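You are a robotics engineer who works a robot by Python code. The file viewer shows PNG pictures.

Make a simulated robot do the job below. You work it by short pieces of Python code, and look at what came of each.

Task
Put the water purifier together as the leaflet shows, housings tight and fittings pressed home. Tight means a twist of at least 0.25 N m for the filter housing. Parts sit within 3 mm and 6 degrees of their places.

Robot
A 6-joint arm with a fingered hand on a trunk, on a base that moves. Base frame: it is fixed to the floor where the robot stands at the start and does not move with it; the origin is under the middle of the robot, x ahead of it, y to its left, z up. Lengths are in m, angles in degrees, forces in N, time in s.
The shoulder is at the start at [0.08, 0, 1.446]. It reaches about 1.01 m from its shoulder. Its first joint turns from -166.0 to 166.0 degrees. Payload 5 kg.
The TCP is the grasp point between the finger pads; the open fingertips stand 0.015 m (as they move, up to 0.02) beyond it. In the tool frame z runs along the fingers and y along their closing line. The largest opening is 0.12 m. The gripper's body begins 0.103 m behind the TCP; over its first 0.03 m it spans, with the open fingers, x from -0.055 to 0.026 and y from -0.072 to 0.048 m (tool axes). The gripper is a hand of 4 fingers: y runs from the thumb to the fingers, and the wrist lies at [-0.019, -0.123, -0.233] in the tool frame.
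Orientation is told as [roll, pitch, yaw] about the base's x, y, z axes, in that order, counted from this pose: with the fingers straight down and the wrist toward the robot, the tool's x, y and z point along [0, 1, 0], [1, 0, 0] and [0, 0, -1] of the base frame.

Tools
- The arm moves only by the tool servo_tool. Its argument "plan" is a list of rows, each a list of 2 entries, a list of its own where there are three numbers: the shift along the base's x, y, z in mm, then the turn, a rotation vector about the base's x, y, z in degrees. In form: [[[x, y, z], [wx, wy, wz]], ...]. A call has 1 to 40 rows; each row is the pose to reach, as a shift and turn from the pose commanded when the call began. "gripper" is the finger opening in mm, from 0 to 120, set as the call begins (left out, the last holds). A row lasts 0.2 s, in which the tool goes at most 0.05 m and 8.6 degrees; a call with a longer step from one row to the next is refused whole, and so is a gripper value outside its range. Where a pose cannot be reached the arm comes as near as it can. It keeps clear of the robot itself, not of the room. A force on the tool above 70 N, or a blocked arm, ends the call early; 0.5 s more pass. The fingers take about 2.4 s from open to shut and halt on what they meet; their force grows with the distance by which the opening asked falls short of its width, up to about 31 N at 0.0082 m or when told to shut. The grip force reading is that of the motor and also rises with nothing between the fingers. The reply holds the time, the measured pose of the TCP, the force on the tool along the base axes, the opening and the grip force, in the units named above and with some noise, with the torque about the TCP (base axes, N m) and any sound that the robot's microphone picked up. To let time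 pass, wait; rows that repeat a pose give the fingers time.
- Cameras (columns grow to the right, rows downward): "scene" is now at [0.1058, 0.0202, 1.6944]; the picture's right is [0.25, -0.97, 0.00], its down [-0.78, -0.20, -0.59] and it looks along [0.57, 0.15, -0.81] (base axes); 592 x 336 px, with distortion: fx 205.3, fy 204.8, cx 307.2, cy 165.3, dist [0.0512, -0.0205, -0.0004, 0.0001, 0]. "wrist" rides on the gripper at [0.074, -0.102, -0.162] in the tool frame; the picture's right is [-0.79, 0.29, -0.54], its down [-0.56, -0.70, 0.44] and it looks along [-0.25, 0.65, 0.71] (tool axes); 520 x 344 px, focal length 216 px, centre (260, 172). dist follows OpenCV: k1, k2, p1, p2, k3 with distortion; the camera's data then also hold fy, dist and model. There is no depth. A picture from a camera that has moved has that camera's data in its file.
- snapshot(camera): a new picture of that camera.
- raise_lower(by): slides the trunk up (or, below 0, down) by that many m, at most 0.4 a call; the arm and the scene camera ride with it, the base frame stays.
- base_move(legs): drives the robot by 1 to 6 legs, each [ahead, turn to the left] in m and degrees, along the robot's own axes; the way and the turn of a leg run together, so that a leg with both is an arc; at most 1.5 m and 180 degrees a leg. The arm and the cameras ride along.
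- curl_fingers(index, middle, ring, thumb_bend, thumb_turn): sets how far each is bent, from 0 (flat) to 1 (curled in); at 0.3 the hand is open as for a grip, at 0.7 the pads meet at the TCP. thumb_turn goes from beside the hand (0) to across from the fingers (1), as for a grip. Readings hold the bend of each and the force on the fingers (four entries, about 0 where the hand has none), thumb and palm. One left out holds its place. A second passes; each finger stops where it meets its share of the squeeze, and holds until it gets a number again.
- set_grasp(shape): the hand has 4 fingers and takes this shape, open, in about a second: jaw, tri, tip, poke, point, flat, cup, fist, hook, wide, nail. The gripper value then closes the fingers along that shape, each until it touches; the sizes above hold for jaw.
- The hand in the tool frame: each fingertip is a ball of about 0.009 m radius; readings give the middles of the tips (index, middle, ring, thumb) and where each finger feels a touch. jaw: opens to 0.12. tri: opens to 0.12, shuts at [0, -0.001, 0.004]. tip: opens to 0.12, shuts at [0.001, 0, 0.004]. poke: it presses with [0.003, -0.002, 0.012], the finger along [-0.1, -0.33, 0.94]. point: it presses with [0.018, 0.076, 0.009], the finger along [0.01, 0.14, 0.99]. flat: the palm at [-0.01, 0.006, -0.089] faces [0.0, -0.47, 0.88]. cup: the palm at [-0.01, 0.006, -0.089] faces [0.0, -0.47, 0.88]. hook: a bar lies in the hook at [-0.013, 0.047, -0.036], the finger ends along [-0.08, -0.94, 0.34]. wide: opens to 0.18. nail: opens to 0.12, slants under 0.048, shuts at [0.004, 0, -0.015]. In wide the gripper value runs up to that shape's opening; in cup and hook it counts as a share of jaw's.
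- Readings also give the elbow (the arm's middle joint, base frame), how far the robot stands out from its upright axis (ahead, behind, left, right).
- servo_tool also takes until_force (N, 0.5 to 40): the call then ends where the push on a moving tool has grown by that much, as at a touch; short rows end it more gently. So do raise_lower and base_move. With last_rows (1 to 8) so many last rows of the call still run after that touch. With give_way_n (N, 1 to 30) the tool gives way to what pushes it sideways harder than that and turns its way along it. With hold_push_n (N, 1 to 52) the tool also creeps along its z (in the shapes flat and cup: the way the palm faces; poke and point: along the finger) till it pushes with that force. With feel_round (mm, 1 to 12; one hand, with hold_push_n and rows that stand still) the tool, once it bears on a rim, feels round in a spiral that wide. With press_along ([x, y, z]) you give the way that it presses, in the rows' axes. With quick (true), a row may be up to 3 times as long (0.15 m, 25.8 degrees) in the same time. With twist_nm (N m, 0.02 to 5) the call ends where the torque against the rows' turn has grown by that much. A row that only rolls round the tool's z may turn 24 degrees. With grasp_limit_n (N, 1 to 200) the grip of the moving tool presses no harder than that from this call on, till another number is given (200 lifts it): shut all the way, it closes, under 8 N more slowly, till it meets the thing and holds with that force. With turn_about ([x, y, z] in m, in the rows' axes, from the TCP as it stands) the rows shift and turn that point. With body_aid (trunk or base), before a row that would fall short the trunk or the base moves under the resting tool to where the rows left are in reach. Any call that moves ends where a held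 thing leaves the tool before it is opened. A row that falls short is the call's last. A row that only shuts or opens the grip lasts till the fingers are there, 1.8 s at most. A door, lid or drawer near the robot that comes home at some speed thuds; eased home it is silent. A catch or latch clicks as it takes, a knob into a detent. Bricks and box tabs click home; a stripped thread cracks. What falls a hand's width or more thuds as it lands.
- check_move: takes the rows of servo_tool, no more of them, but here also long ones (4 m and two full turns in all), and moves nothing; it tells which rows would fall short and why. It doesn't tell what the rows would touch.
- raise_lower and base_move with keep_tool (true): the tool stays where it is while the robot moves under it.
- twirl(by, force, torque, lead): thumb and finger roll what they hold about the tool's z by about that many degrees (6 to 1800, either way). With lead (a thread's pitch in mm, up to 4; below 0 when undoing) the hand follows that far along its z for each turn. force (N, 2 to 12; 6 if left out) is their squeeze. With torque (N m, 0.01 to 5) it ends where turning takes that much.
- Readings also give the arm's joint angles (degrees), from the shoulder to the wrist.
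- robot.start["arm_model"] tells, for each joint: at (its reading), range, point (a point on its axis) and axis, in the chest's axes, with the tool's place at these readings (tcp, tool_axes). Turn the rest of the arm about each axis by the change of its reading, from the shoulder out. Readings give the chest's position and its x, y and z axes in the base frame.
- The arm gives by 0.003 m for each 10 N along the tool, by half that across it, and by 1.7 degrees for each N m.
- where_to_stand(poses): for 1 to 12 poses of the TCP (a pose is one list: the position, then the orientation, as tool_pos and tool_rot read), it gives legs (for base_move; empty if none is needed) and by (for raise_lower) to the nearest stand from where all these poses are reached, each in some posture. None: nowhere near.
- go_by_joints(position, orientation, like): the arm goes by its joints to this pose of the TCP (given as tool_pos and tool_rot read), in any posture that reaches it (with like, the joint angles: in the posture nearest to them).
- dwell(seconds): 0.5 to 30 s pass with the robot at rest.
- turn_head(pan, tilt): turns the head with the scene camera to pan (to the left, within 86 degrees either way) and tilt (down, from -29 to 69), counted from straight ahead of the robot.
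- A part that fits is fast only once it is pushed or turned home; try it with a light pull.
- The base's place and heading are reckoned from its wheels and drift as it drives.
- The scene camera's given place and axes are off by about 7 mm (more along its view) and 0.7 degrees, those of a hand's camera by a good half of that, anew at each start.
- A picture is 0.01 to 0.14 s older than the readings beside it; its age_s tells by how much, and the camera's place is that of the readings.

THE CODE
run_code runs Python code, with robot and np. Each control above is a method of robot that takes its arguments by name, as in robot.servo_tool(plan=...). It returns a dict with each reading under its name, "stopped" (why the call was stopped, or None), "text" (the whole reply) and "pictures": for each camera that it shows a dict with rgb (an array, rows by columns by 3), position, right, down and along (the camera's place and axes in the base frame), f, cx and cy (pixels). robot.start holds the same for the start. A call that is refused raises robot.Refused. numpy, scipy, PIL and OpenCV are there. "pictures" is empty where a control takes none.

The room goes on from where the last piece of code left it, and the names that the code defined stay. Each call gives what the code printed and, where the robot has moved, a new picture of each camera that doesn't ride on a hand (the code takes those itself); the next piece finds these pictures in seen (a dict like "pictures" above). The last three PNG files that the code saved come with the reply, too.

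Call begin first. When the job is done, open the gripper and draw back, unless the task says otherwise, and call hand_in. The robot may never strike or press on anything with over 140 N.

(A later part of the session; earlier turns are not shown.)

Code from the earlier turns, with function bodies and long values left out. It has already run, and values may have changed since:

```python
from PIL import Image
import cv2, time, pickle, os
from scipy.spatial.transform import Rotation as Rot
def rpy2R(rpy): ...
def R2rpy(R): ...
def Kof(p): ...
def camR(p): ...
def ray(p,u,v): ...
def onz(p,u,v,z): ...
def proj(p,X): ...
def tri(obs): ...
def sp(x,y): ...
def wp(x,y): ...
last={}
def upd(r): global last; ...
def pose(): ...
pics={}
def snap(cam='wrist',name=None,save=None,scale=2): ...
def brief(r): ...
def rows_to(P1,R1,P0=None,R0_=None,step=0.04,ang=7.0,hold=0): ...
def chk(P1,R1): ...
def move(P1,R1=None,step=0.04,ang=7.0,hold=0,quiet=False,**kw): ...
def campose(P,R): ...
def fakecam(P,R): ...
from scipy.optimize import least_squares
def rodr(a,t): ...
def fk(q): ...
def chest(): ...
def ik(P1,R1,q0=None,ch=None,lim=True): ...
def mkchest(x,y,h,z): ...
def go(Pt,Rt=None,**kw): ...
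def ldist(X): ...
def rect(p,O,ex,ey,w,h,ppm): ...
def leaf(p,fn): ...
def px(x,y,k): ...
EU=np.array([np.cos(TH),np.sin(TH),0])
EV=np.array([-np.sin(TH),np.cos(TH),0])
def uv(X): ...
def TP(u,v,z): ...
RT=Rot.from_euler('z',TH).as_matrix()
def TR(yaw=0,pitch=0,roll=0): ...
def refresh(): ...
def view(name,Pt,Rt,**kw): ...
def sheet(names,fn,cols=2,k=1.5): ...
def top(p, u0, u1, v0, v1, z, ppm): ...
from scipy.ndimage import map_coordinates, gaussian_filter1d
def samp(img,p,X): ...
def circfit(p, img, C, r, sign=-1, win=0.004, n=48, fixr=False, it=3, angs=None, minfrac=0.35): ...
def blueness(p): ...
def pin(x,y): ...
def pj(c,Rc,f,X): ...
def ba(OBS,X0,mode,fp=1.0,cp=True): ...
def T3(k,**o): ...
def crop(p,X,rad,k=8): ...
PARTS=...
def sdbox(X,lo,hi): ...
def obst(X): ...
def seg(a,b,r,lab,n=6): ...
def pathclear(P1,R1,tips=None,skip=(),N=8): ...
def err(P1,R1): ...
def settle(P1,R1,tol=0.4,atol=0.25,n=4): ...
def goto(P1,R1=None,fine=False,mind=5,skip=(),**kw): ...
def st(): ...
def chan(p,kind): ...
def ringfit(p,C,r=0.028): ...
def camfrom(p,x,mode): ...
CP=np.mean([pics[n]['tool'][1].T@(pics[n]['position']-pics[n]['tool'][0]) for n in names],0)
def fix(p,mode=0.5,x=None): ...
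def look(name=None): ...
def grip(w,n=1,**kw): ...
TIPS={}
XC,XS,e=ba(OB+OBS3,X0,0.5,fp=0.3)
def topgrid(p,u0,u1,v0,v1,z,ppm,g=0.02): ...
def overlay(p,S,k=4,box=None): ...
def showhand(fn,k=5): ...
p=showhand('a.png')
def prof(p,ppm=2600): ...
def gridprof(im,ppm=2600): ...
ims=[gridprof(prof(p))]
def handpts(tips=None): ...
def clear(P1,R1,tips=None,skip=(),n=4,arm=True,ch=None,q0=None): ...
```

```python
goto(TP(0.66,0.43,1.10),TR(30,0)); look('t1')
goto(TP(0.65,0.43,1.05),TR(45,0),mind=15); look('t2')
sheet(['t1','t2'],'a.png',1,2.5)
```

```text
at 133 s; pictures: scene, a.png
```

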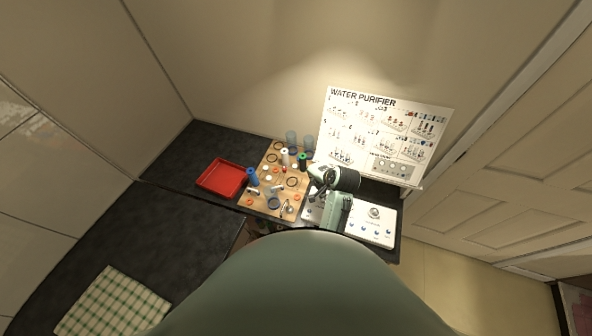

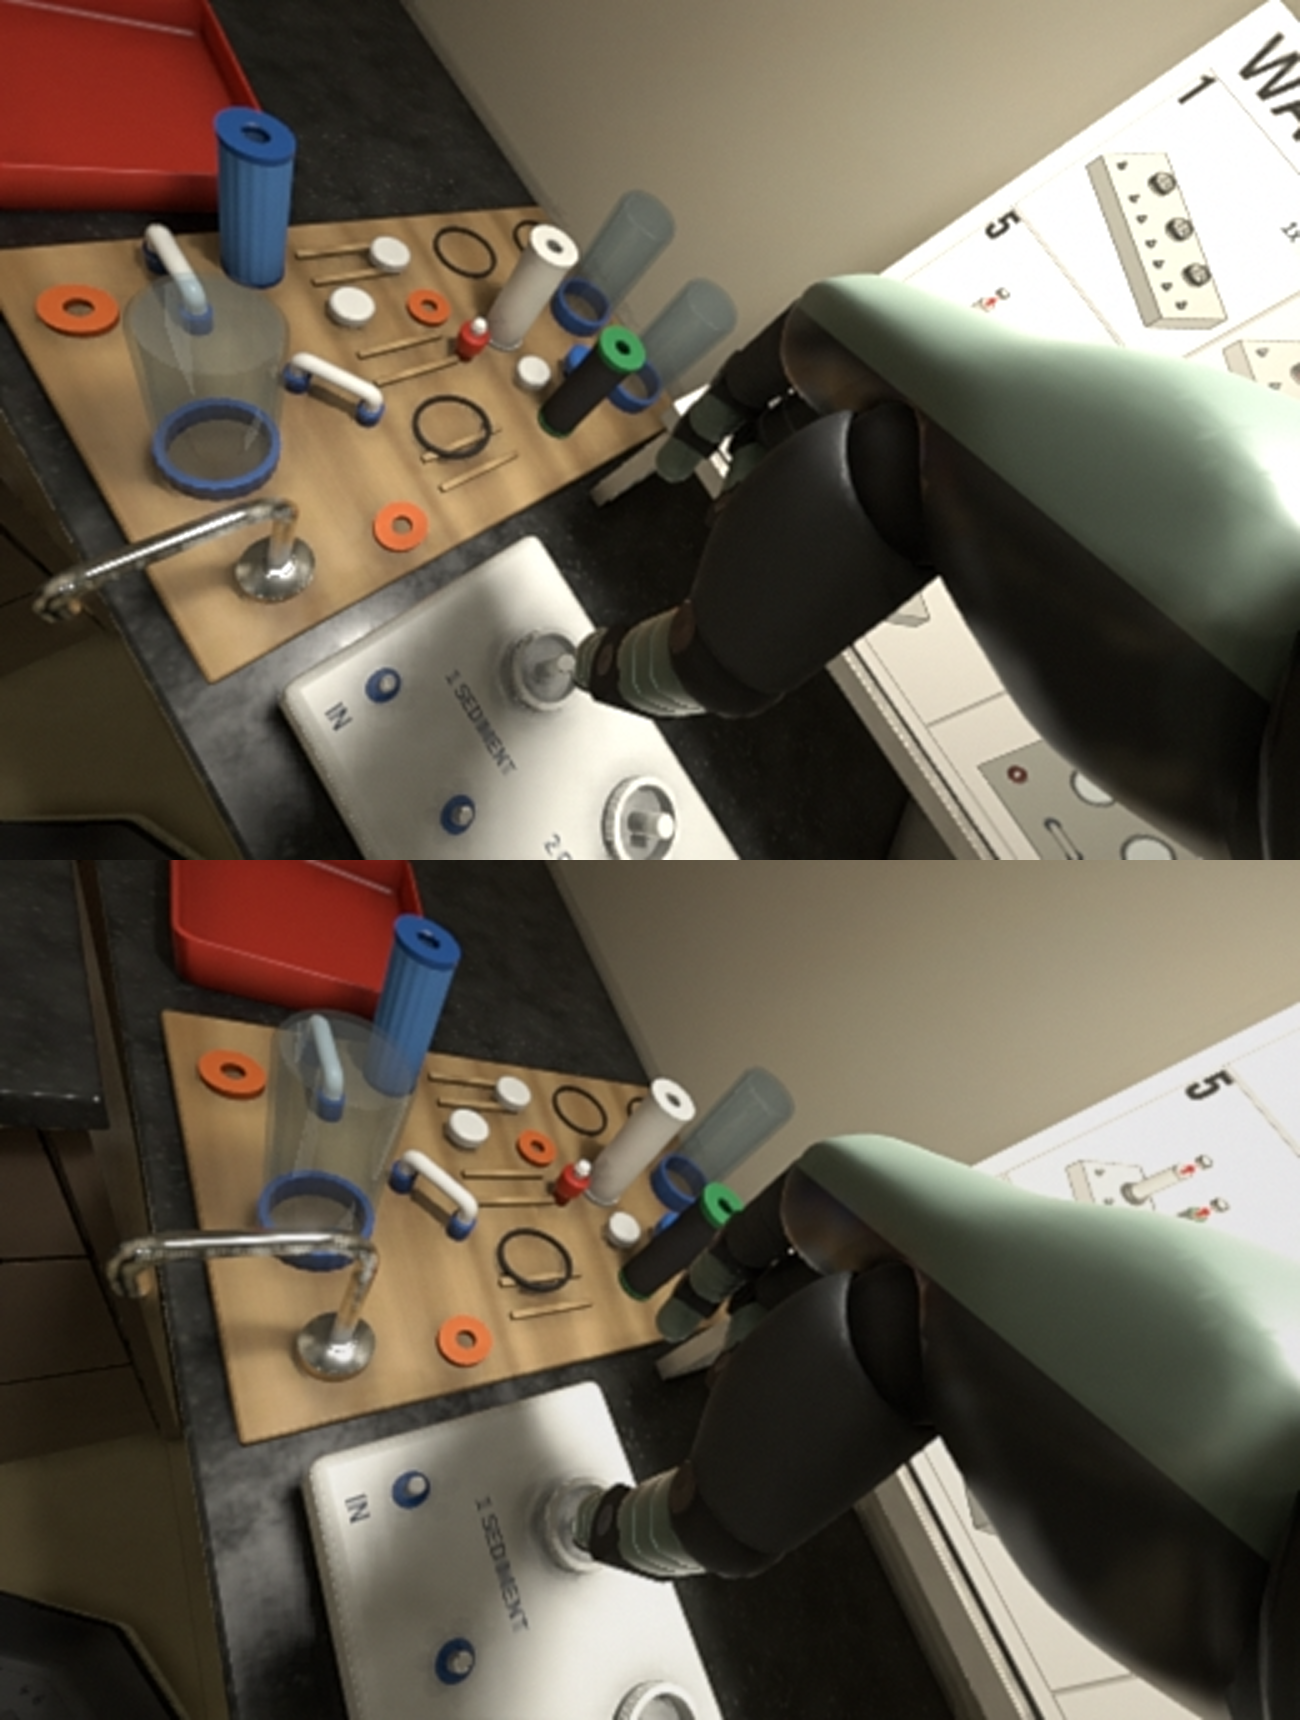

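```python
def TM(*obs):
    X,e=tri([(fix(pics[n]),*px(x,y,k)) for n,k,x,y in obs]); return (uv(X)*1000).round(1),np.abs(e).max()
print('bend1',TM(('t1',2.5,277,510),('t2',2.5,362,385),('m1',1.5,108,311),('p1',1.5,188,387)))
print('bend2',TM(('t1',2.5,56,592),('t2',2.5,132,392),('p1',1.5,108,503)))
print('foot',TM(('t1',2.5,277,566),('t2',2.5,338,482),('m1',1.5,121,340),('m7',1.5,136,112)))
print('hCtop',TM(('t1',2.5,205,325),('t2',2.5,345,195),('p1',1.5,66,303)))
print('blue',TM(('t1',2.5,255,134),('t2',2.5,428,80),('p2',1.5,43,263),('p3',1.5,150,357),('p7',1.5,279,274),('p8',1.5,267,211)))
print('white',TM(('t1',2.5,555,245),('t2',2.5,673,239),('p2',1.5,313,205),('p4',1.5,343,377),('p6',1.5,387,435),('p8',1.5,399,376)))
print('green',TM(('t1',2.5,622,347),('p1',1.5,317,173),('p4',1.5,435,424),('p7',1.5,514,452)))
print('red',TM(('t1',2.5,481,325),('t2',2.5,583,306),('p1',1.5,210,188),('p4',1.5,296,429),('p6',1.5,305,467)))
print('capC',TM(('t1',2.5,533,370),('t2',2.5,624,367),('p1',1.5,257,202),('p7',1.5,432,418),('p6',1.5,349,484)))
print('plug',TM(('p2',1.5,341,251),('p5',1.5,345,331),('p7',1.5,469,411),('p6',1.5,397,473)))
print('hAtop',TM(('t1',2.5,648,217),('t2',2.5,765,235),('p1',1.5,286,70),('p2',1.5,354,143),('p5',1.5,335,234)))
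print('hBtop',TM(('t1',2.5,709,307),('p1',1.5,350,123),('p2',1.5,417,195)))
```

```text
bend1 (array([577.8, 526.8, 996.7]), np.float64(2.3))
bend2 (array([ 513.2,  525.9, 1000.6]), np.float64(2.2))
foot (array([586.1, 532.6, 875.4]), np.float64(1.0))
hCtop (array([ 583.3,  604.5, 1021.3]), np.float64(0.9))
blue (array([657.1, 744.4, 990.9]), np.float64(1.4))
white (array([814.8, 646.1, 991. ]), np.float64(0.9))
green (array([818.2, 551.3, 989.4]), np.float64(0.9))
red (array([772.3, 637.6, 914.8]), np.float64(1.5))
capC (array([813.7, 596.7, 888.2]), np.float64(0.8))
plug (array([859.9, 587. , 899.1]), np.float64(0.6))
hAtop (array([ 912.3,  650.6, 1008.2]), np.float64(1.7))
hBtop (array([ 915.5,  556.7, 1004.5]), np.float64(1.4))
at 133 s; pictures: none, as the robot has not moved
```

```python
PARTS.update({'blue':(.657,.7444,.0195,.992),'white':(.815,.646,.0195,.992),'green':(.8182,.5513,.0195,.992),
'hA':(.912,.650,.031,1.012),'hB':(.916,.556,.031,1.012),'hC':(.584,.610,.031,1.016),
'tap':(.583,.530,.009,1.008),'tapF':(.585,.531,.018,.886),'tapS':(.556,.527,.018,1.008),'tapS2':(.524,.526,.018,1.008),'red':(.772,.6376,.012,.917),'plug':(.860,.587,.016,.902),
'u1a':(.606,.752,.009,.912),'u1b':(.608,.703,.009,.912),'u1m':(.607,.728,.012,.912),'u2a':(.644,.645,.009,.912),'u2b':(.675,.605,.009,.912),'u2m':(.66,.625,.009,.912),
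'capA':(.753,.736,.015,.889),'capB':(.702,.692,.015,.888),'capC':(.8137,.5967,.015,.889)})
def chz(z): c,C=chest(); return np.array([c[0],c[1],z]),C
print(chest()[0])
for nm,(u,v),z in [('ringC',(.725,.5765),1.53),('ringB',(.830,.738),1.44)]:
    for yaw in [-30,-15,0,10,20,30,45,60,75]:
        print(nm,yaw,*clear(TP(u,v,.886),TR(yaw),TIPS['tip',70],skip=['table'],n=3,ch=chz(z)))
for i in range(3):
    for yaw in [-30,0,20]: print(i,yaw,*clear(XS['col%d'%i]*[1,1,0]+[0,0,.917],TR(yaw),TIPS['tip',58],skip=['manifold','c1','c2','c3'],n=3,ch=chz(1.53)))
```

```text
[0.2667 0.204  1.5234]
ringC -30 [(-15, 'u2b', 'thumb'), (10, 'u2m', 'thumb'), (12, 'green', 'f0')] [-20.  14.   0.  79. -35. -80.  72.]
ringC -15 [(-6, 'u2b', 'thumb'), (12, 'green', 'f0'), (18, 'u2m', 'thumb')] [-18.  10.   0.  84. -30. -72.  56.]
ringC 0 [(7, 'u2b', 'thumb'), (19, 'green', 'f0'), (21, 'hC', 'cam')] [-14.   7.   0.  87. -22. -64.  38.]
ringC 10 [(12, 'hC', 'cam'), (16, 'u2b', 'thumb'), (17, 'green', 'f2')] [-11.   6.   0.  88. -14. -60.  24.]
ringC 20 [(11, 'green', 'f2'), (12, 'hC', 'cam'), (15, 'red', 'f0')] [ -9.   6.   0.  89.  -6. -58.   9.]
ringC 30 [(9, 'green', 'f2'), (9, 'red', 'f0'), (12, 'hC', 'cam')] [ -6.   6.   0.  88.   3. -58.  -6.]
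ringC 45 [(4, 'red', 'f0'), (9, 'green', 'palm'), (21, 'hC', 'cam')] [ -2.   8.   0.  86.  16. -61. -28.]
ringC 60 [(8, 'red', 'f0'), (14, 'green', 'palm'), (20, 'leaflet', 'palm')] [  1.  11.   0.  82.  26. -66. -47.]
ringC 75 [(8, 'leaflet', 'wrist'), (12, 'red', 'f2'), (19, 'green', 'palm')] [  3.  16.   0.  76.  33. -73. -63.]
ringB -30 [(8, 'white', 'palm'), (19, 'capA', 'thumb'), (31, 'hA', 'f0')] [-25.  48.   0.  35. -37. -75.  82.]
ringB -15 [(9, 'capA', 'thumb'), (14, 'white', 'palm'), (24, 'hA', 'f2')] [-24.  41.   0.  50. -33. -72.  63.]
ringB 0 [(5, 'capA', 'thumb'), (16, 'white', 'palm'), (21, 'hA', 'f2')] [-21.  36.   0.  58. -25. -66.  45.]
ringB 10 [(6, 'capA', 'thumb'), (17, 'white', 'palm'), (22, 'hA', 'palm')] [-19.  34.   0.  61. -19. -63.  33.]
ringB 20 [(10, 'capA', 'thumb'), (14, 'white', 'palm'), (23, 'hA', 'palm')] [-17.  33.   0.  63. -12. -61.  19.]
ringB 30 [(11, 'white', 'palm'), (17, 'capA', 'thumb'), (26, 'hA', 'palm')] [-15.  33.   0.  63.  -3. -59.   6.]
ringB 45 [(11, 'white', 'palm'), (29, 'capA', 'thumb'), (29, 'hA', 'palm')] [-12.  35.   0.  61.   9. -59. -15.]
ringB 60 [(14, 'white', 'thumb'), (25, 'hA', 'palm'), (41, 'capA', 'thumb')] [-10.  38.   0.  55.  20. -61. -36.]
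ringB 75 [(9, 'white', 'thumb'), (17, 'hA', 'palm'), (44, 'leaflet', 'fore')] [ -8.  43.   0.  44.  30. -64. -55.]
0 -30 [(31, 'table', 'thumb'), (40, 'leaflet', 'palm'), (63, 'tap', 'cam')] [ -1.  -5.   0. 107. -28. -77.  51.]
0 0 [(31, 'table', 'thumb'), (41, 'leaflet', 'palm'), (66, 'tapS', 'cam')] [ 10.  -9.   0. 110.  -6. -65.  11.]
0 20 [(30, 'leaflet', 'palm'), (31, 'table', 'thumb'), (72, 'leg', 'f0')] [ 17.  -7.   0. 109.  12. -66. -19.]
1 -30 [(31, 'table', 'thumb'), (38, 'leaflet', 'palm'), (130, 'tapS', 'cam')] [ 18.  -8.   0. 109. -20. -70.  33.]
1 0 [(31, 'table', 'thumb'), (39, 'leaflet', 'palm'), (153, 'tapS', 'cam')] [ 30.  -8.   0. 109.   7. -65. -11.]
1 20 [(27, 'leaflet', 'palm'), (31, 'table', 'thumb'), (151, 'leg', 'f0')] [ 36.  -5.   0. 106.  22. -71. -38.]
2 -30 [(31, 'table', 'thumb'), (35, 'leaflet', 'palm'), (217, 'leg', 'cam')] [ 37.  -5.   0. 107.  -8. -65.  13.]
2 0 [(31, 'table', 'thumb'), (36, 'leaflet', 'palm'), (217, 'wall', 'f0')] [ 47.  -3.   0. 104.  17. -68. -29.]
2 20 [(24, 'leaflet', 'palm'), (31, 'table', 'thumb'), (217, 'wall', 'f2')] [ 52.   2.   0.  99.  29. -78. -52.]
at 133 s; pictures: none, as the robot has not moved
```

```python
def zoom(p,X,rad=50,k=8,marks=(),circles=()):
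    c=crop(p,X,rad,k).copy(); q0=proj(p,X)[0]
    for m in marks:
        q=(proj(p,m)[0]-q0+rad)*k; cv2.circle(c,tuple(q.round().astype(int)),2,(255,0,0),-1)
    for C,r_ in circles:
        a=np.linspace(0,2*np.pi,24,endpoint=False)
        for q in (proj(p,C+r_*(np.cos(a)[:,None]*EU+np.sin(a)[:,None]*EV))-q0+rad)*k: cv2.circle(c,tuple(q.round().astype(int)),1,(0,255,255),-1)
    return c
def tipsW(p): P,R=p['tool']; return [P+R@p['tips'][0],P+R@p['tips'][3]]
def save(fn,*ims): Image.fromarray(np.hstack(ims)).save(fn)
goto(TP(0.67,0.50,1.08),TR(10))
goto(TP(0.715,0.575,1.05),TR(3))
grip(66)
goto(TP(0.725,0.5765,0.925),TR(3),fine=True,step=0.02); st()
p=look('h'); o=ringfit(p,TP(.725,.5765,.8775),0.027); print(uv(o[0])*1000,o[1:],uv(p['tool'][0])*1000,[uv(t)*1000 for t in tipsW(p)])
save('a.png',zoom(p,TP(.72,.576,.89),70,6,tipsW(p),[(o[0],0.027)]))
```

```text
t 143.8 uvz [725.6 575.6 925.6] r/p/yaw [0.1 0.1 3.1] F [-0.4 -0.1 -0.3] T [ 0.   -0.01  0.04] w 0.0664 g 0.0 ff [0.1, 0.0, 0.0, 0.0, 0.1, 0.0] 
[725.3732 574.4296 877.5   ] (np.float64(0.028128343367887762), np.float64(0.6491987151990217), np.float64(0.8958333333333334), np.float64(0.006678272908763296)) [725.6394 575.8568 925.0595] [array([767.6726, 578.0295, 920.0676]), array([682.5976, 573.4447, 920.8534])]
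at 144 s; pictures: scene, a.png
```

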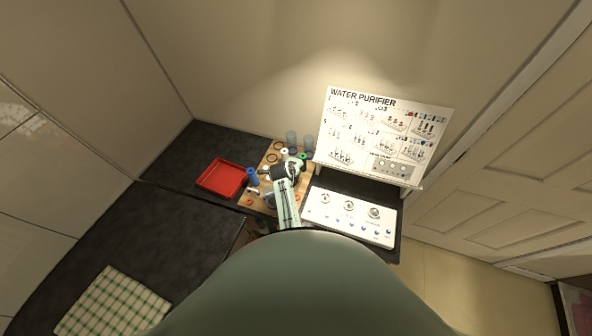

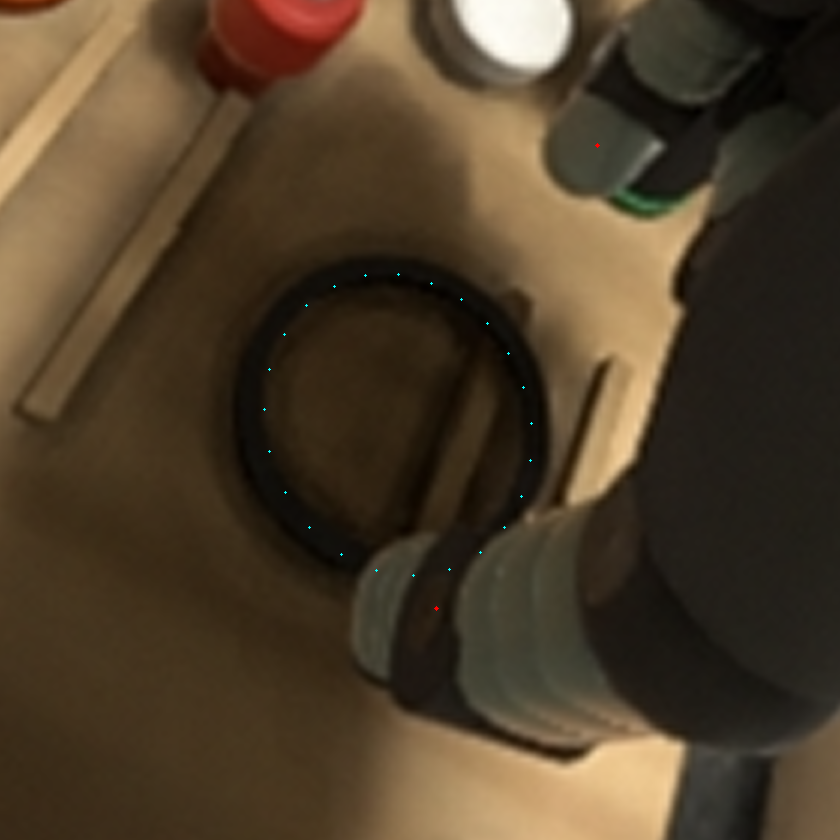

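```python
def rel(d_uvz,n=1,w=(0,0,0),hold=0,**kw):
    d=RT@np.array(d_uvz,float); w=RT@np.array(w,float)
    rows=[[(d*(i+1)/n).tolist(),(w*(i+1)/n).tolist()] for i in range(n)]
    return upd(robot.servo_tool(plan=rows+[rows[-1]]*hold,**kw))
rel((0,0,-30),4); refresh(); st()
r=rel((0,0,-16),8,until_force=2.5); st(); print(r['text'][-600:]); refresh(); st()
p=look('h'); print([uv(t)*1000 for t in tipsW(p)])
save('a.png',zoom(p,TP(.72,.576,.885),70,6,tipsW(p)))
```

```text
t 145.5 uvz [724.8 576.5 893.8] r/p/yaw [0.1 0.1 3.1] F [-0.1  0.2 -0.5] T [-0.01 -0.01  0.  ] w 0.0664 g 0.1 ff [0.1, 0.1, 0.0, 0.0, 0.0, 0.0] 
t 147.2 uvz [727.1 577.2 887.2] r/p/yaw [0.1 0.1 3.1] F [1.1 0.1 0.1] T [-0.02 -0.04 -0.01] w 0.0664 g 0.1 ff [0.6, 0.1, 0.0, 0.0, 0.0, 0.0] stopped in row 6: the force on the tool changed by as much as was asked; the commanded pose now lies on the row's line, as far along as the tool got
6, 0.0151], -, -, -]
joint angles: [-13.2, 7.0, 0.0, 88.8, -19.3, -64.0, 33.3]
elbow: [0.4338, 0.2136, 1.1216]
joints allow a turn about the tool's z of: [110.0, -140.0]
trunk travel left (down, up): [-0.803, 0.037]
robot x, y, heading: [0.2655, 0.2071, -3.1]
stands out: [0.69, 0.296, 0.338, 0.338]
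chest position: [0.2666, 0.204, 1.5234]
chest axes: [[0.9986, -0.0531, 0.0001], [0.0531, 0.9986, 0.0], [-0.0001, 0.0, 1.0]]
head pan, tilt: [0.0, 54.9]
stopped in row 6: the force on the tool changed by as much as was asked; the commanded pose now lies on the row's line, as far along as the tool got
t 147.7 uvz [727.1 577.2 887.2] r/p/yaw [0.1 0.1 3.1] F [ 0.  -0.1  0.6] T [-0.01 -0.01 -0.01] w 0.0664 g 0.0 ff [0.5, 0.0, 0.0, 0.0, 0.1, 0.1] 
[array([769.2485, 579.5266, 881.919 ]), array([684.0673, 575.0647, 883.082 ])]
at 148 s; pictures: scene, a.png
```

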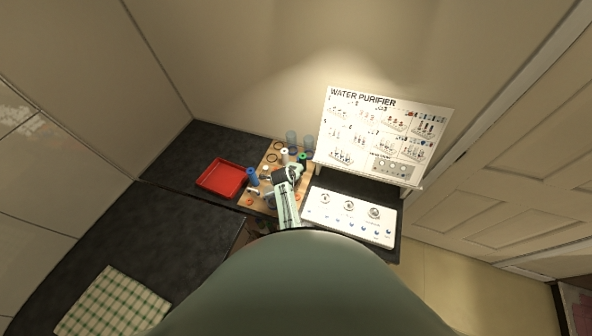

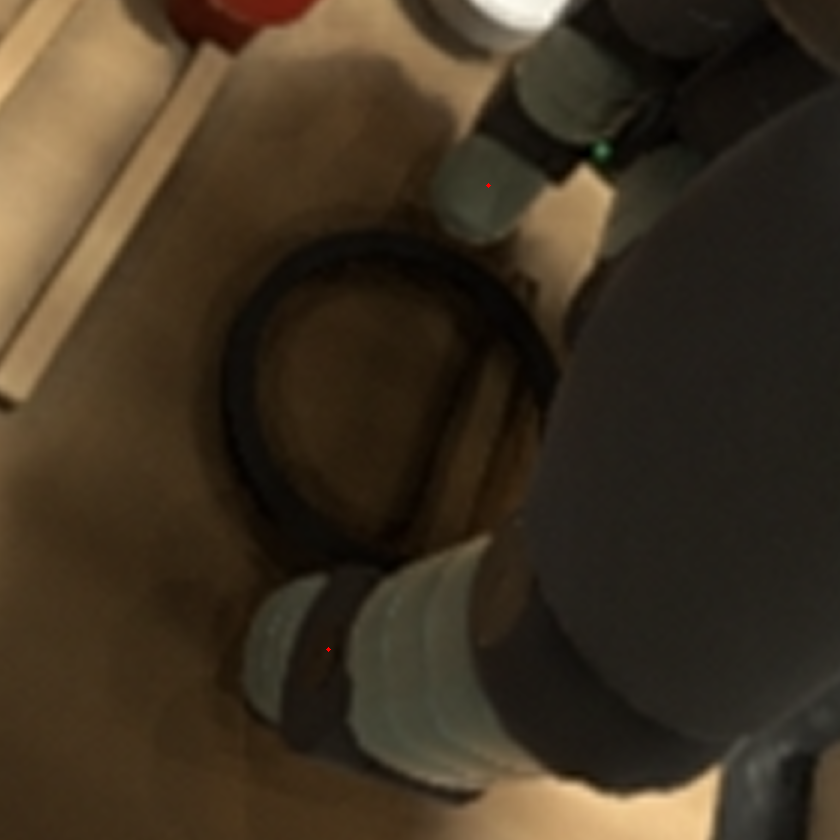

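```python
def touch(): 
    return [l for l in last['text'].split('\n') if 'touch' in l or 'sound' in l.lower() or 'heard' in l]
r=grip(40,1,grasp_limit_n=4,hold_push_n=2); st(); print(r['fingertips'],touch())
refresh(); st(); print(last['fingertips'],touch())
p=look('h'); a=zoom(p,TP(.72,.576,.885),70,5,tipsW(p))
rel((0,0,12),3); refresh(); st(); print(last['fingertips'],touch())
p=look('h'); save('a.png',a,zoom(p,TP(.72,.576,.895),70,5,tipsW(p)))
```

```text
t 149.2 uvz [727.3 577.2 887.1] r/p/yaw [0.1 0.  3.1] F [ 0.3 -0.3  2.5] T [ 0.04 -0.02 -0.03] w 0.055 g 3.3 ff [4.4, 0.0, 0.1, 0.1, 3.6, 0.0] 
[[0.0001, 0.0367, 0.0041], [-0.0117, -0.0043, -0.0641], [-0.0328, -0.0071, -0.0729], [0.0, -0.0385, 0.0043]] ['touch: [[-0.0004, 0.0321, 0.0084], -, -, [0.0011, -0.0314, 0.0069]]']
t 149.8 uvz [727.3 577.3 887.1] r/p/yaw [0.1 0.  3.1] F [-0.2 -0.5  2.4] T [ 0.01 -0.03 -0.03] w 0.055 g 4.1 ff [4.5, 0.1, 0.0, 0.1, 3.6, 0.0] 
[[0.0001, 0.0367, 0.0041], [-0.0117, -0.0043, -0.0641], [-0.0334, -0.0052, -0.0738], [0.0, -0.0385, 0.0043]] ['touch: [[0.0005, 0.0316, 0.0085], -, -, [0.0013, -0.031, 0.0072]]']
t 151.1 uvz [726.2 577.8 897.5] r/p/yaw [0.1 0.1 3.1] F [-0.1  0.1  0.1] T [0.03 0.02 0.02] w 0.0546 g 4.2 ff [2.9, 0.0, 0.1, 0.0, 2.9, 0.0] 
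[[0.0008, 0.0356, 0.0046], [-0.0117, -0.0043, -0.0641], [-0.0334, -0.0052, -0.0738], [0.0, -0.0385, 0.0043]] ['touch: [[-0.0009, 0.0288, 0.006], -, -, [0.0008, -0.0294, 0.0077]]']
at 151 s; pictures: scene, a.png
```

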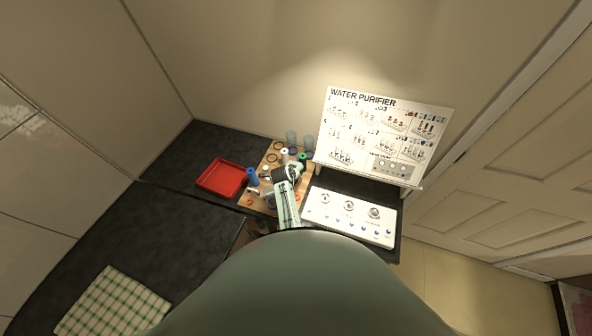

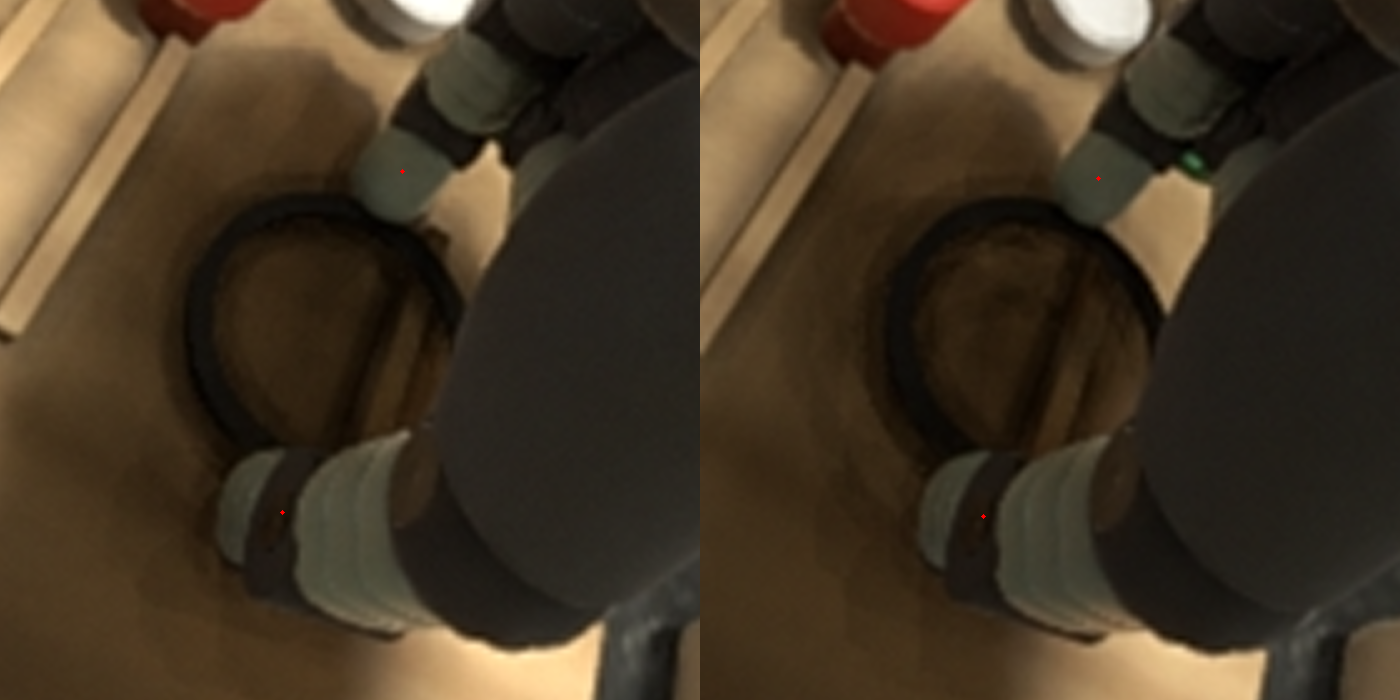

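```python
rel((0,0,60),6)
goto(TP(0.715,0.577,1.04),TR(3),step=0.025); st()
goto(TP(0.675,0.50,1.05),TR(0),step=0.025)
goto(TP(0.675,0.39,1.02),TR(0),step=0.025)
COL=[XS['col%d'%i] for i in range(3)]
goto(COL[0]*[1,1,0]+[0,0,0.96],TR(0),step=0.02,fine=True); st(); print(touch())
p=look('h'); P,R=p['tool']
save('a.png',zoom(p,P+R@[0,0,.02],70,6,tipsW(p),[(COL[0],0.0223),(P+R@[0,0,.007],0.027)]))
```

```text
t 154.3 uvz [ 712.7  578.6 1039.5] r/p/yaw [-0.3 -0.1  3.1] F [-0.4  0.5  0.2] T [-0.01  0.02 -0.05] w 0.0545 g 4.4 ff [2.9, 0.0, 0.0, 0.0, 2.8, 0.0] 
t 163.9 uvz [679.5 390.4 959.8] r/p/yaw [0.3 0.1 0.3] F [ 0.4  0.3 -0.1] T [0.   0.02 0.01] w 0.0547 g 4.4 ff [3.2, 0.0, 0.0, 0.0, 3.3, 0.1] 
['touch: [[-0.0007, 0.0289, 0.0069], -, -, [0.0016, -0.0302, 0.0074]]']
at 164 s; pictures: scene, a.png
```

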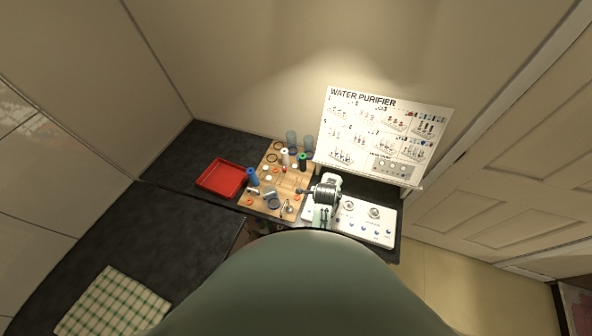

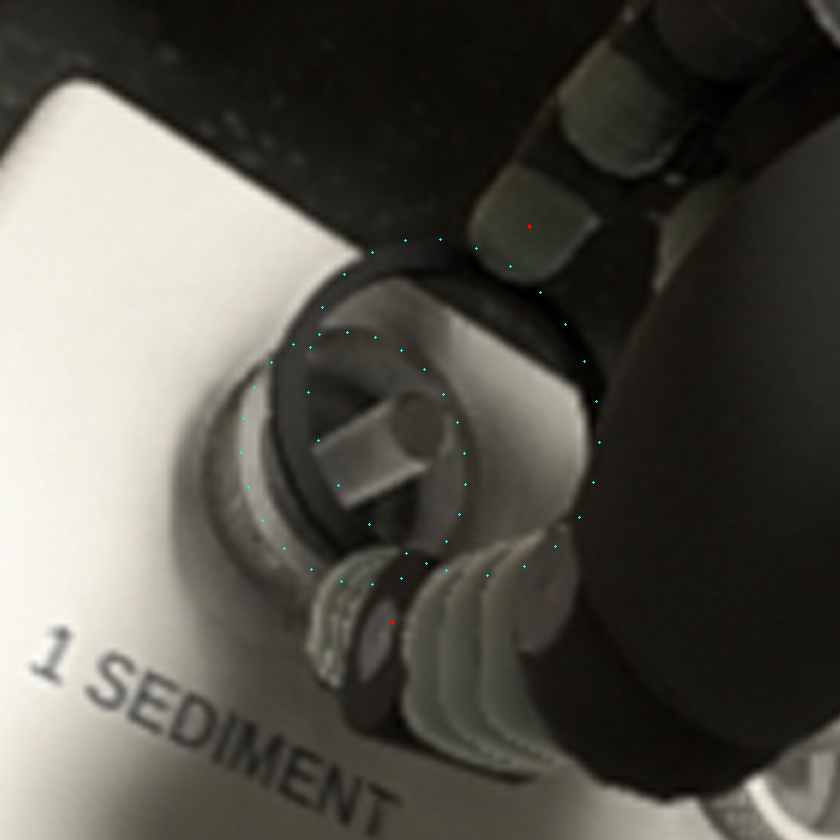

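```python
goto(TP(0.635,0.345,0.965),TR(0),step=0.02)
p=look('rg'); P,R=p['tool']
def toolcam(p):
    P,R=p['tool']; q=dict(p); q['position']=R.T@(p['position']-P)
    for k in ['right','down','along']: q[k]=R.T@p[k]
    return q
def ringpts(x,a,r=0.0271):
    Rr=Rot.from_rotvec(np.radians([x[3],x[4],0])).as_matrix()
    return x[:3]/1000+(r*np.c_[np.cos(a),np.sin(a),0*a])@Rr.T
def ridge(q,x,angs,win=5):
    g=np.log(chan(q,'lum')+8); out=[]
    for a in np.radians(angs):
        c=proj(q,ringpts(x,np.array([a-.01,a,a+.01]))); t=c[2]-c[0];t/=np.linalg.norm(t);n=np.array([t[1],-t[0]])
        s_=np.arange(-win-3,win+3.01,0.1); v=map_coordinates(chan(q,'lum'),[(c[1,1]+s_*n[1]),(c[1,0]+s_*n[0])],order=3)
        d=gaussian_filter1d(v,4,order=1); k=np.arange(len(s_))
        best=None
        for w in range(32,56,2):
            sc=np.minimum(-d[:-w],d[w:]); j=sc.argmax()
            if best is None or sc[j]>best[0]: best=(sc[j],j,w)
        _,j,w=best
        j1=max(0,j-8)+d[max(0,j-8):j+9].argmin(); j2=j+w-8+d[j+w-8:j+w+9].argmax()
        out.append((a,c[1]+n*(s_[j1]+s_[j2])/2,n,best[0],s_[j2]-s_[j1]))
    return out
def fitring(p,angs,x0=(0,0,7,0,5),zs=0.7):
    q=toolcam(p); x=np.array(x0,float); x0=x.copy()
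    for it in range(3):
        E=[e for e in ridge(q,x,angs,5 if it==0 else 2) if e[3]>0.5]
        A=np.array([e[0] for e in E]);Q=np.array([e[1] for e in E]);N=np.array([e[2] for e in E])
        f=lambda x:np.r_[((proj(q,ringpts(x,A))-Q)*N).sum(1)/0.25,(x[2]-x0[2])/zs,x[3]/2,(x[4]-x0[4])/10]
        o=least_squares(f,x,loss='cauchy');x=o.x
    print('ring',x.round(2),'sd',np.sqrt(np.diag(np.linalg.inv(o.jac.T@o.jac))).round(2),'n',len(E),'rms',np.median(np.abs(o.fun[:-3]))*.25,'wid',np.median([e[4] for e in E]))
    im=crop(q,np.array([0,0,.007]),50,8).copy();q0=proj(q,[0,0,.007])[0]
    for c in Q: cv2.circle(im,tuple(((c-q0+50)*8).round().astype(int)),2,(255,0,0),-1)
    for c in proj(q,ringpts(x,np.linspace(0,6.28,60))): cv2.circle(im,tuple(((c-q0+50)*8).round().astype(int)),1,(0,255,255),-1)
    return x,im
ANG=list(range(-50,70,5))+list(range(115,170,5))
xr,im=fitring(p,ANG); save('a.png',im)
```

```text
ring [ 0.42 -3.61  7.26  1.1  -8.03] sd [0.25 0.58 0.84 0.65 0.67] n 33 rms 0.05411180106809132 wid 4.899999999999983
at 166 s; pictures: scene, a.png
```

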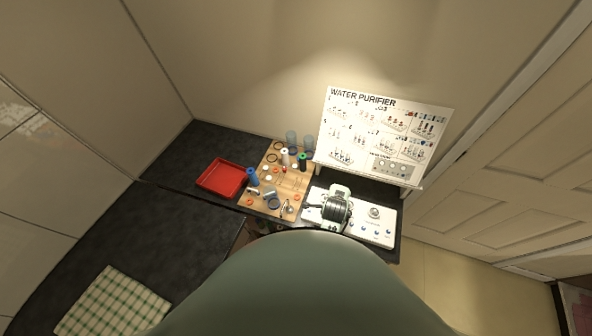

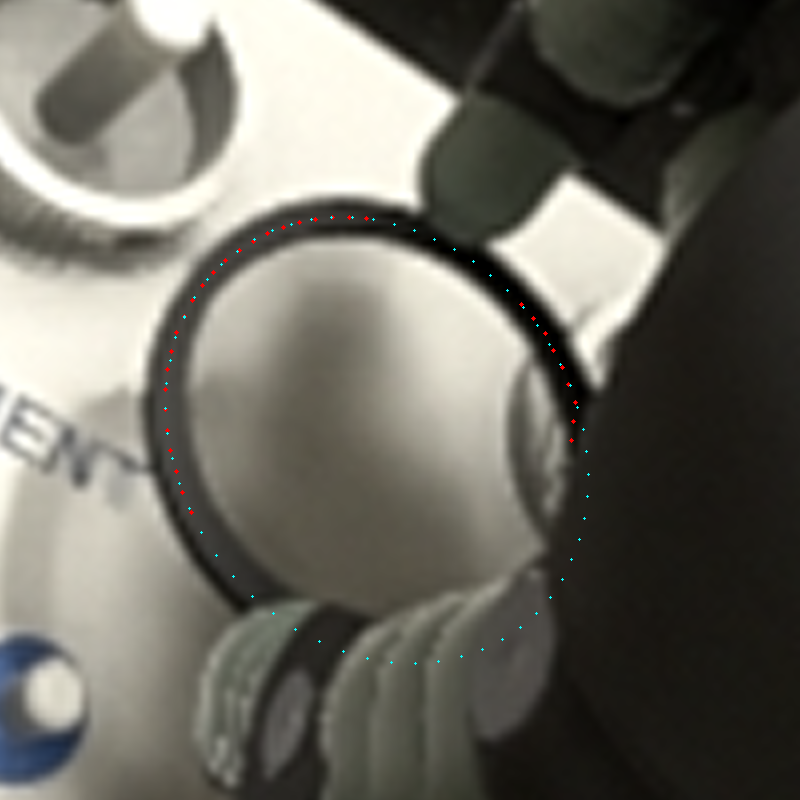

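```python
def place_pose(c,Rp,X,yaw=0):
    Rt=TR(yaw)@Rp.T; return X-Rt@c,Rt
PIN=[XS[i] for i in range(7)]
def pinoff(p,ids=range(7)):
    b=blueness(p);out=[]
    for i in ids:
        o=circfit(p,b,PIN[i],0.0088,win=0.003)
        if o is None: continue
        o=circfit(p,b,o[0],0.0088,win=0.002)
        if o is not None and o[2]<0.2 and o[3]>0.7 and 0.008<o[1]<0.0095: out.append((i,(uv(o[0]-PIN[i])*1000)[:2].round(1)))
    return out
Rp=Rot.from_rotvec(np.radians([xr[3],xr[4],0])).as_matrix(); cr=np.array([0.0,-0.0029,0.0085])
Pt,Rt=place_pose(cr,Rp,COL[0]*[1,1,0]+[0,0,0.945]); goto(Pt,Rt,step=0.02)
cum=np.zeros(3)
for d in [(0,0,0),(1,0,0),(1,0,0),(-1,0,0),(-1,0,0),(0,1,0),(0,1,0),(0,-1,0),(0,-1,0),(0,0,2),(0,0,-2)]:
    rel(d,1,hold=1);refresh(); cum+=d; look('h'); raw=pics['h']
    a=uv(fix(raw,1.)['tool'][0])*1000;b=uv(fix(raw,0.)['tool'][0])*1000
    print(cum,'read',(a-cum).round(1),'cam',(b-cum).round(1),'pins(read)',pinoff(fix(raw,1.),[0,1]),'pins(cam)',pinoff(fix(raw,0.),[0,1]))
```

```text
[0. 0. 0.] read [682.3 389.7 954.5] cam [682.7 389.  955.1] pins(read) [(0, array([ 0.4, -0.7]))] pins(cam) [(0, array([ 0.8, -1.4]))]
[1. 0. 0.] read [682.2 390.8 955.7] cam [681.8 389.5 955.9] pins(read) [(0, array([0.4, 0. ]))] pins(cam) [(0, array([ 0. , -1.4]))]
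[2. 0. 0.] read [681.5 390.1 955. ] cam [680.9 388.6 955.2] pins(read) [(0, array([0.2, 0.3]))] pins(cam) [(0, array([-0.4, -1.3]))]
[1. 0. 0.] read [682.2 389.4 953.7] cam [683.  389.4 953.6] pins(read) [(0, array([-0.1, -0.5]))] pins(cam) [(0, array([ 0.5, -0.5]))]
[0. 0. 0.] read [681.8 389.6 953.1] cam [682.7 389.5 954.4] pins(read) [(0, array([-0.7,  0.1]))] pins(cam) [(0, array([ 0.3, -0. ]))]
[0. 1. 0.] read [681.2 390.2 953.4] cam [683.7 389.1 953.2] pins(read) [(0, array([-0.9,  0.7]))] pins(cam) [(0, array([ 1.6, -0.5]))]
[0. 2. 0.] read [681.6 390.5 954.2] cam [681.3 388.5 954.8] pins(read) [(0, array([-0.2,  0.9]))] pins(cam) [(0, array([-0.4, -0.8]))]
[0. 1. 0.] read [681.6 391.5 954.2] cam [681.3 389.5 954.8] pins(read) [(0, array([-0.2,  0.9]))] pins(cam) [(0, array([-0.4, -0.8]))]
[0. 0. 0.] read [681.4 390.7 953.1] cam [681.3 389.6 954.1] pins(read) [(0, array([0.1, 0.4]))] pins(cam) [(0, array([ 0.2, -0.4]))]
[0. 0. 2.] read [681.5 387.9 953.9] cam [680.5 388.8 954.2] pins(read) [(0, array([-0.1, -1.5]))] pins(cam) [(0, array([-1. , -0.3]))]
[0. 0. 0.] read [680.5 387.1 954.4] cam [681.1 388.3 954.1] pins(read) [(0, array([-0.5, -1.9]))] pins(cam) [(0, array([ 0.3, -0.6]))]
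at 179 s; pictures: scene
```

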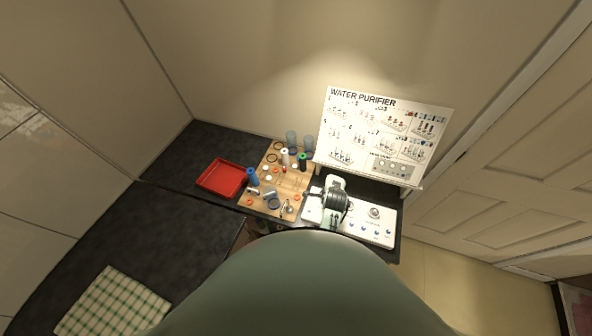

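```python
EST=[TP(.6816,.3896,.9542),pose()[1]]
def rawpose(): return np.array(last['tool_pos'],float), rpy2R(last['tool_rot'])
def fuse(P,R,g):
    EST[0]=EST[0]+g*(P-EST[0]); EST[1]=Rot.from_rotvec(g*Rot.from_matrix(R@EST[1].T).as_rotvec()).as_matrix()@EST[1]
def servo(rows,**kw):
    r=upd(robot.servo_tool(plan=rows,**kw)); P,R=rawpose()
    d,w=np.array(rows[-1][0])/1000,np.radians(rows[-1][1])
    special=r['stopped'] or any(k in kw for k in('hold_push_n','give_way_n','turn_about','feel_round'))
    if special: EST[0],EST[1]=P,R
    else:
        EST[0]=EST[0]+d; EST[1]=Rot.from_rotvec(w).as_matrix()@EST[1]
        e=np.linalg.norm(P-EST[0]); big=np.linalg.norm(d)>0.03 or np.linalg.norm(w)>0.1
        if np.linalg.norm(d)>1e-6 or np.linalg.norm(w)>1e-6: fuse(P,R,1 if e>0.008 else 0.2 if big else 0.1)
    return r
def resync(): refresh(); EST[0],EST[1]=rawpose()
def rel(d_uvz,n=1,w=(0,0,0),hold=0,**kw):
    d=RT@np.array(d_uvz,float); w=RT@np.array(w,float)
    rows=[[(d*(i+1)/n).tolist(),(w*(i+1)/n).tolist()] for i in range(n)]
    return servo(rows+[rows[-1]]*hold,**kw)
def goto(P1,R1=None,mind=5,skip=(),step=0.04,ang=7,check=True,**kw):
    if R1 is None: R1=EST[1]
    if check:
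        c=pathclear(P1,R1,skip=skip)
        if c[0]<mind: print('NOT MOVED, clearance',c); raise RuntimeError('clearance')
    rows=rows_to(P1,R1,EST[0],EST[1],step=step,ang=ang,hold=1)
    assert len(rows)<=40
    t=robot.check_move(plan=rows)['text']
    if not t.startswith('every row'): print('NOT MOVED',t); raise RuntimeError('unreachable')
    r=servo(rows,**kw)
    if r['stopped']: st(); raise RuntimeError('stopped '+str(r['stopped']))
    refresh()
def look(name='h',use=True):
    p=snap(name=name); p['tips']=np.array(last['fingertips']); q=fix(p)
    if use and np.linalg.norm(q['tool'][0]-EST[0])<0.004:
        P,R=q['tool']; fuse(P,R,0.3); dR=EST[1]@R.T
        q['position']=EST[0]+dR@(q['position']-P)
        for k in ['right','down','along']: q[k]=dR@q[k]
        q['tool']=(EST[0].copy(),EST[1].copy())
    fixed[name]=q
    return q
fixed={}
def trunk(z):
    r=upd(robot.raise_lower(by=float(z-chest()[0][2]),keep_tool=True)); resync(); return r
Pt,Rt=place_pose(cr,Rp,COL[0]*[1,1,0]+[0,0,0.926]); goto(Pt,Rt,step=0.008,skip=['c1']); st()
p=look(); P,R=p['tool']
o=circfit(p,chan(p,'lum'),COL[0],0.0201,+1,win=0.0015,fixr=True); print(uv(P+R@cr)*1000, None if o is None else (uv(o[0])*1000,o[1:]))
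save('a.png',zoom(p,P+R@[0,0,.01],50,9,tipsW(p),[(COL[0],0.0201),(P+R@cr,0.0271)]))
```

```text
t 180.2 uvz [683.2 388.9 933.9] r/p/yaw [ 7.9 -1.2 -0.3] F [ 0.4 -0.3 -0.3] T [ 0.01  0.   -0.02] w 0.0547 g 4.2 ff [3.1, 0.0, 0.0, 0.0, 3.1, 0.1] 
[679.7117 390.1491 925.7607] (array([679.5546, 390.5514, 919.5385]), (0.0201, np.float64(0.09815683613532619), np.float64(0.5208333333333334)))
at 180 s; pictures: scene, a.png
```

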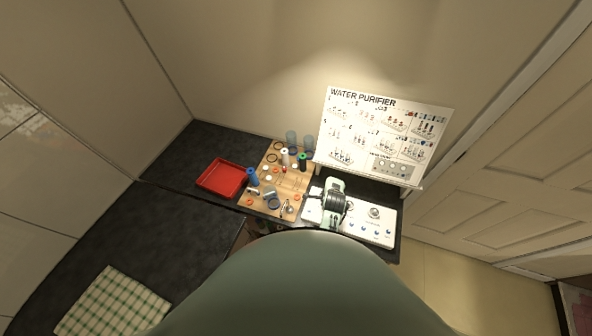

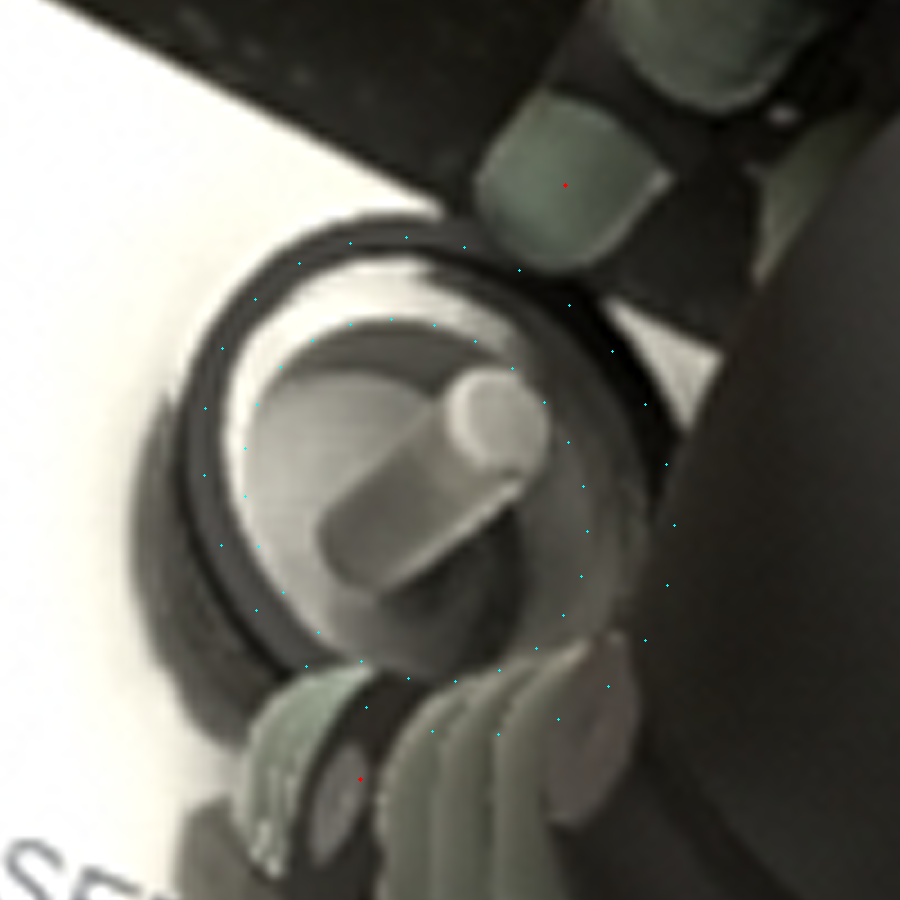

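```python
rel((-0.1,0.3,-20),10,until_force=2.5); refresh(); st(); print(touch(),last['fingertips'])
p=look(); P,R=p['tool']; print(uv(P+R@cr)*1000)
save('a.png',zoom(p,P+R@[0,0,.01],50,9,tipsW(p),[(COL[0],0.0201),(P+R@cr,0.0271)]))
```

```text
t 182.0 uvz [681.4 389.3 931.3] r/p/yaw [ 7.9 -1.1 -0.2] F [-3.4 -0.3  2.2] T [-0.02  0.02  0.03] w 0.0492 g 4.3 ff [0.8, 0.0, 0.0, 0.0, 3.7, 0.0] 
['touch: [[-0.0016, 0.0293, 0.0135], -, -, [0.0013, -0.0289, 0.0048]]'] [[0.001, 0.0292, 0.0046], [-0.0122, -0.004, -0.0644], [-0.0334, -0.0052, -0.0738], [-0.0001, -0.0364, 0.0033]]
[678.5836 390.1857 922.8672]
at 182 s; pictures: scene, a.png
```

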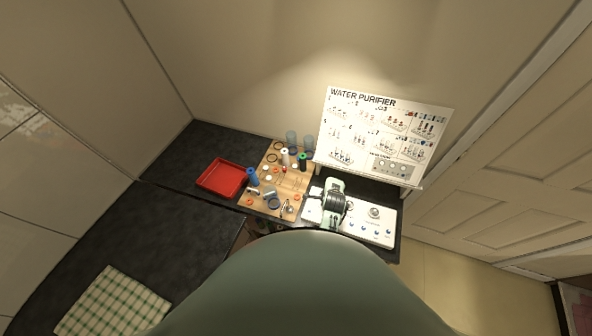

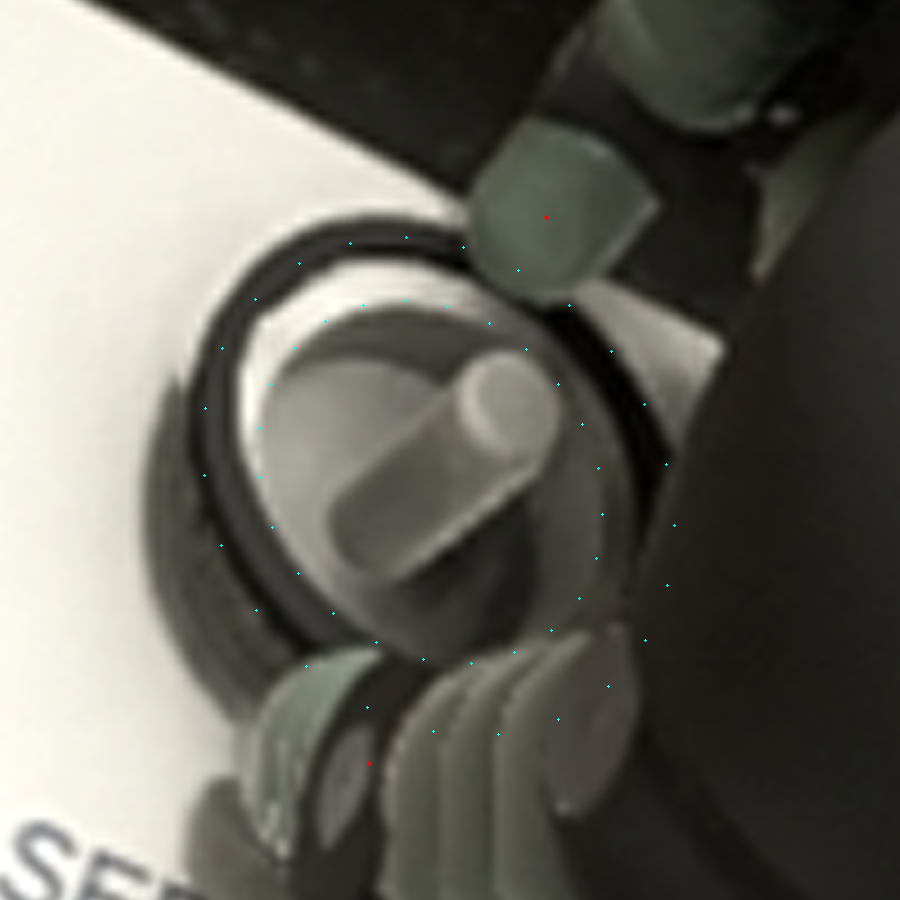

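```python
grip(68); refresh(); st(); print(touch())
rel((0,0,25),3); 
goto(TP(0.675,0.36,0.975),TR(0),step=0.02)
p=look()
save('a.png',zoom(p,COL[0],45,10,[],[(COL[0],0.0201),(COL[0]*[1,1,0]+[0,0,.907],0.0271)]))
```

```text
t 183.4 uvz [682.1 389.7 932.3] r/p/yaw [ 7.9 -1.2 -0.3] F [0.  0.1 0.1] T [ 0.   -0.03 -0.02] w 0.0663 g 0.0 ff [0.0, 0.0, 0.1, 0.0, 0.1, 0.0] 
[]
at 186 s; pictures: scene, a.png
```

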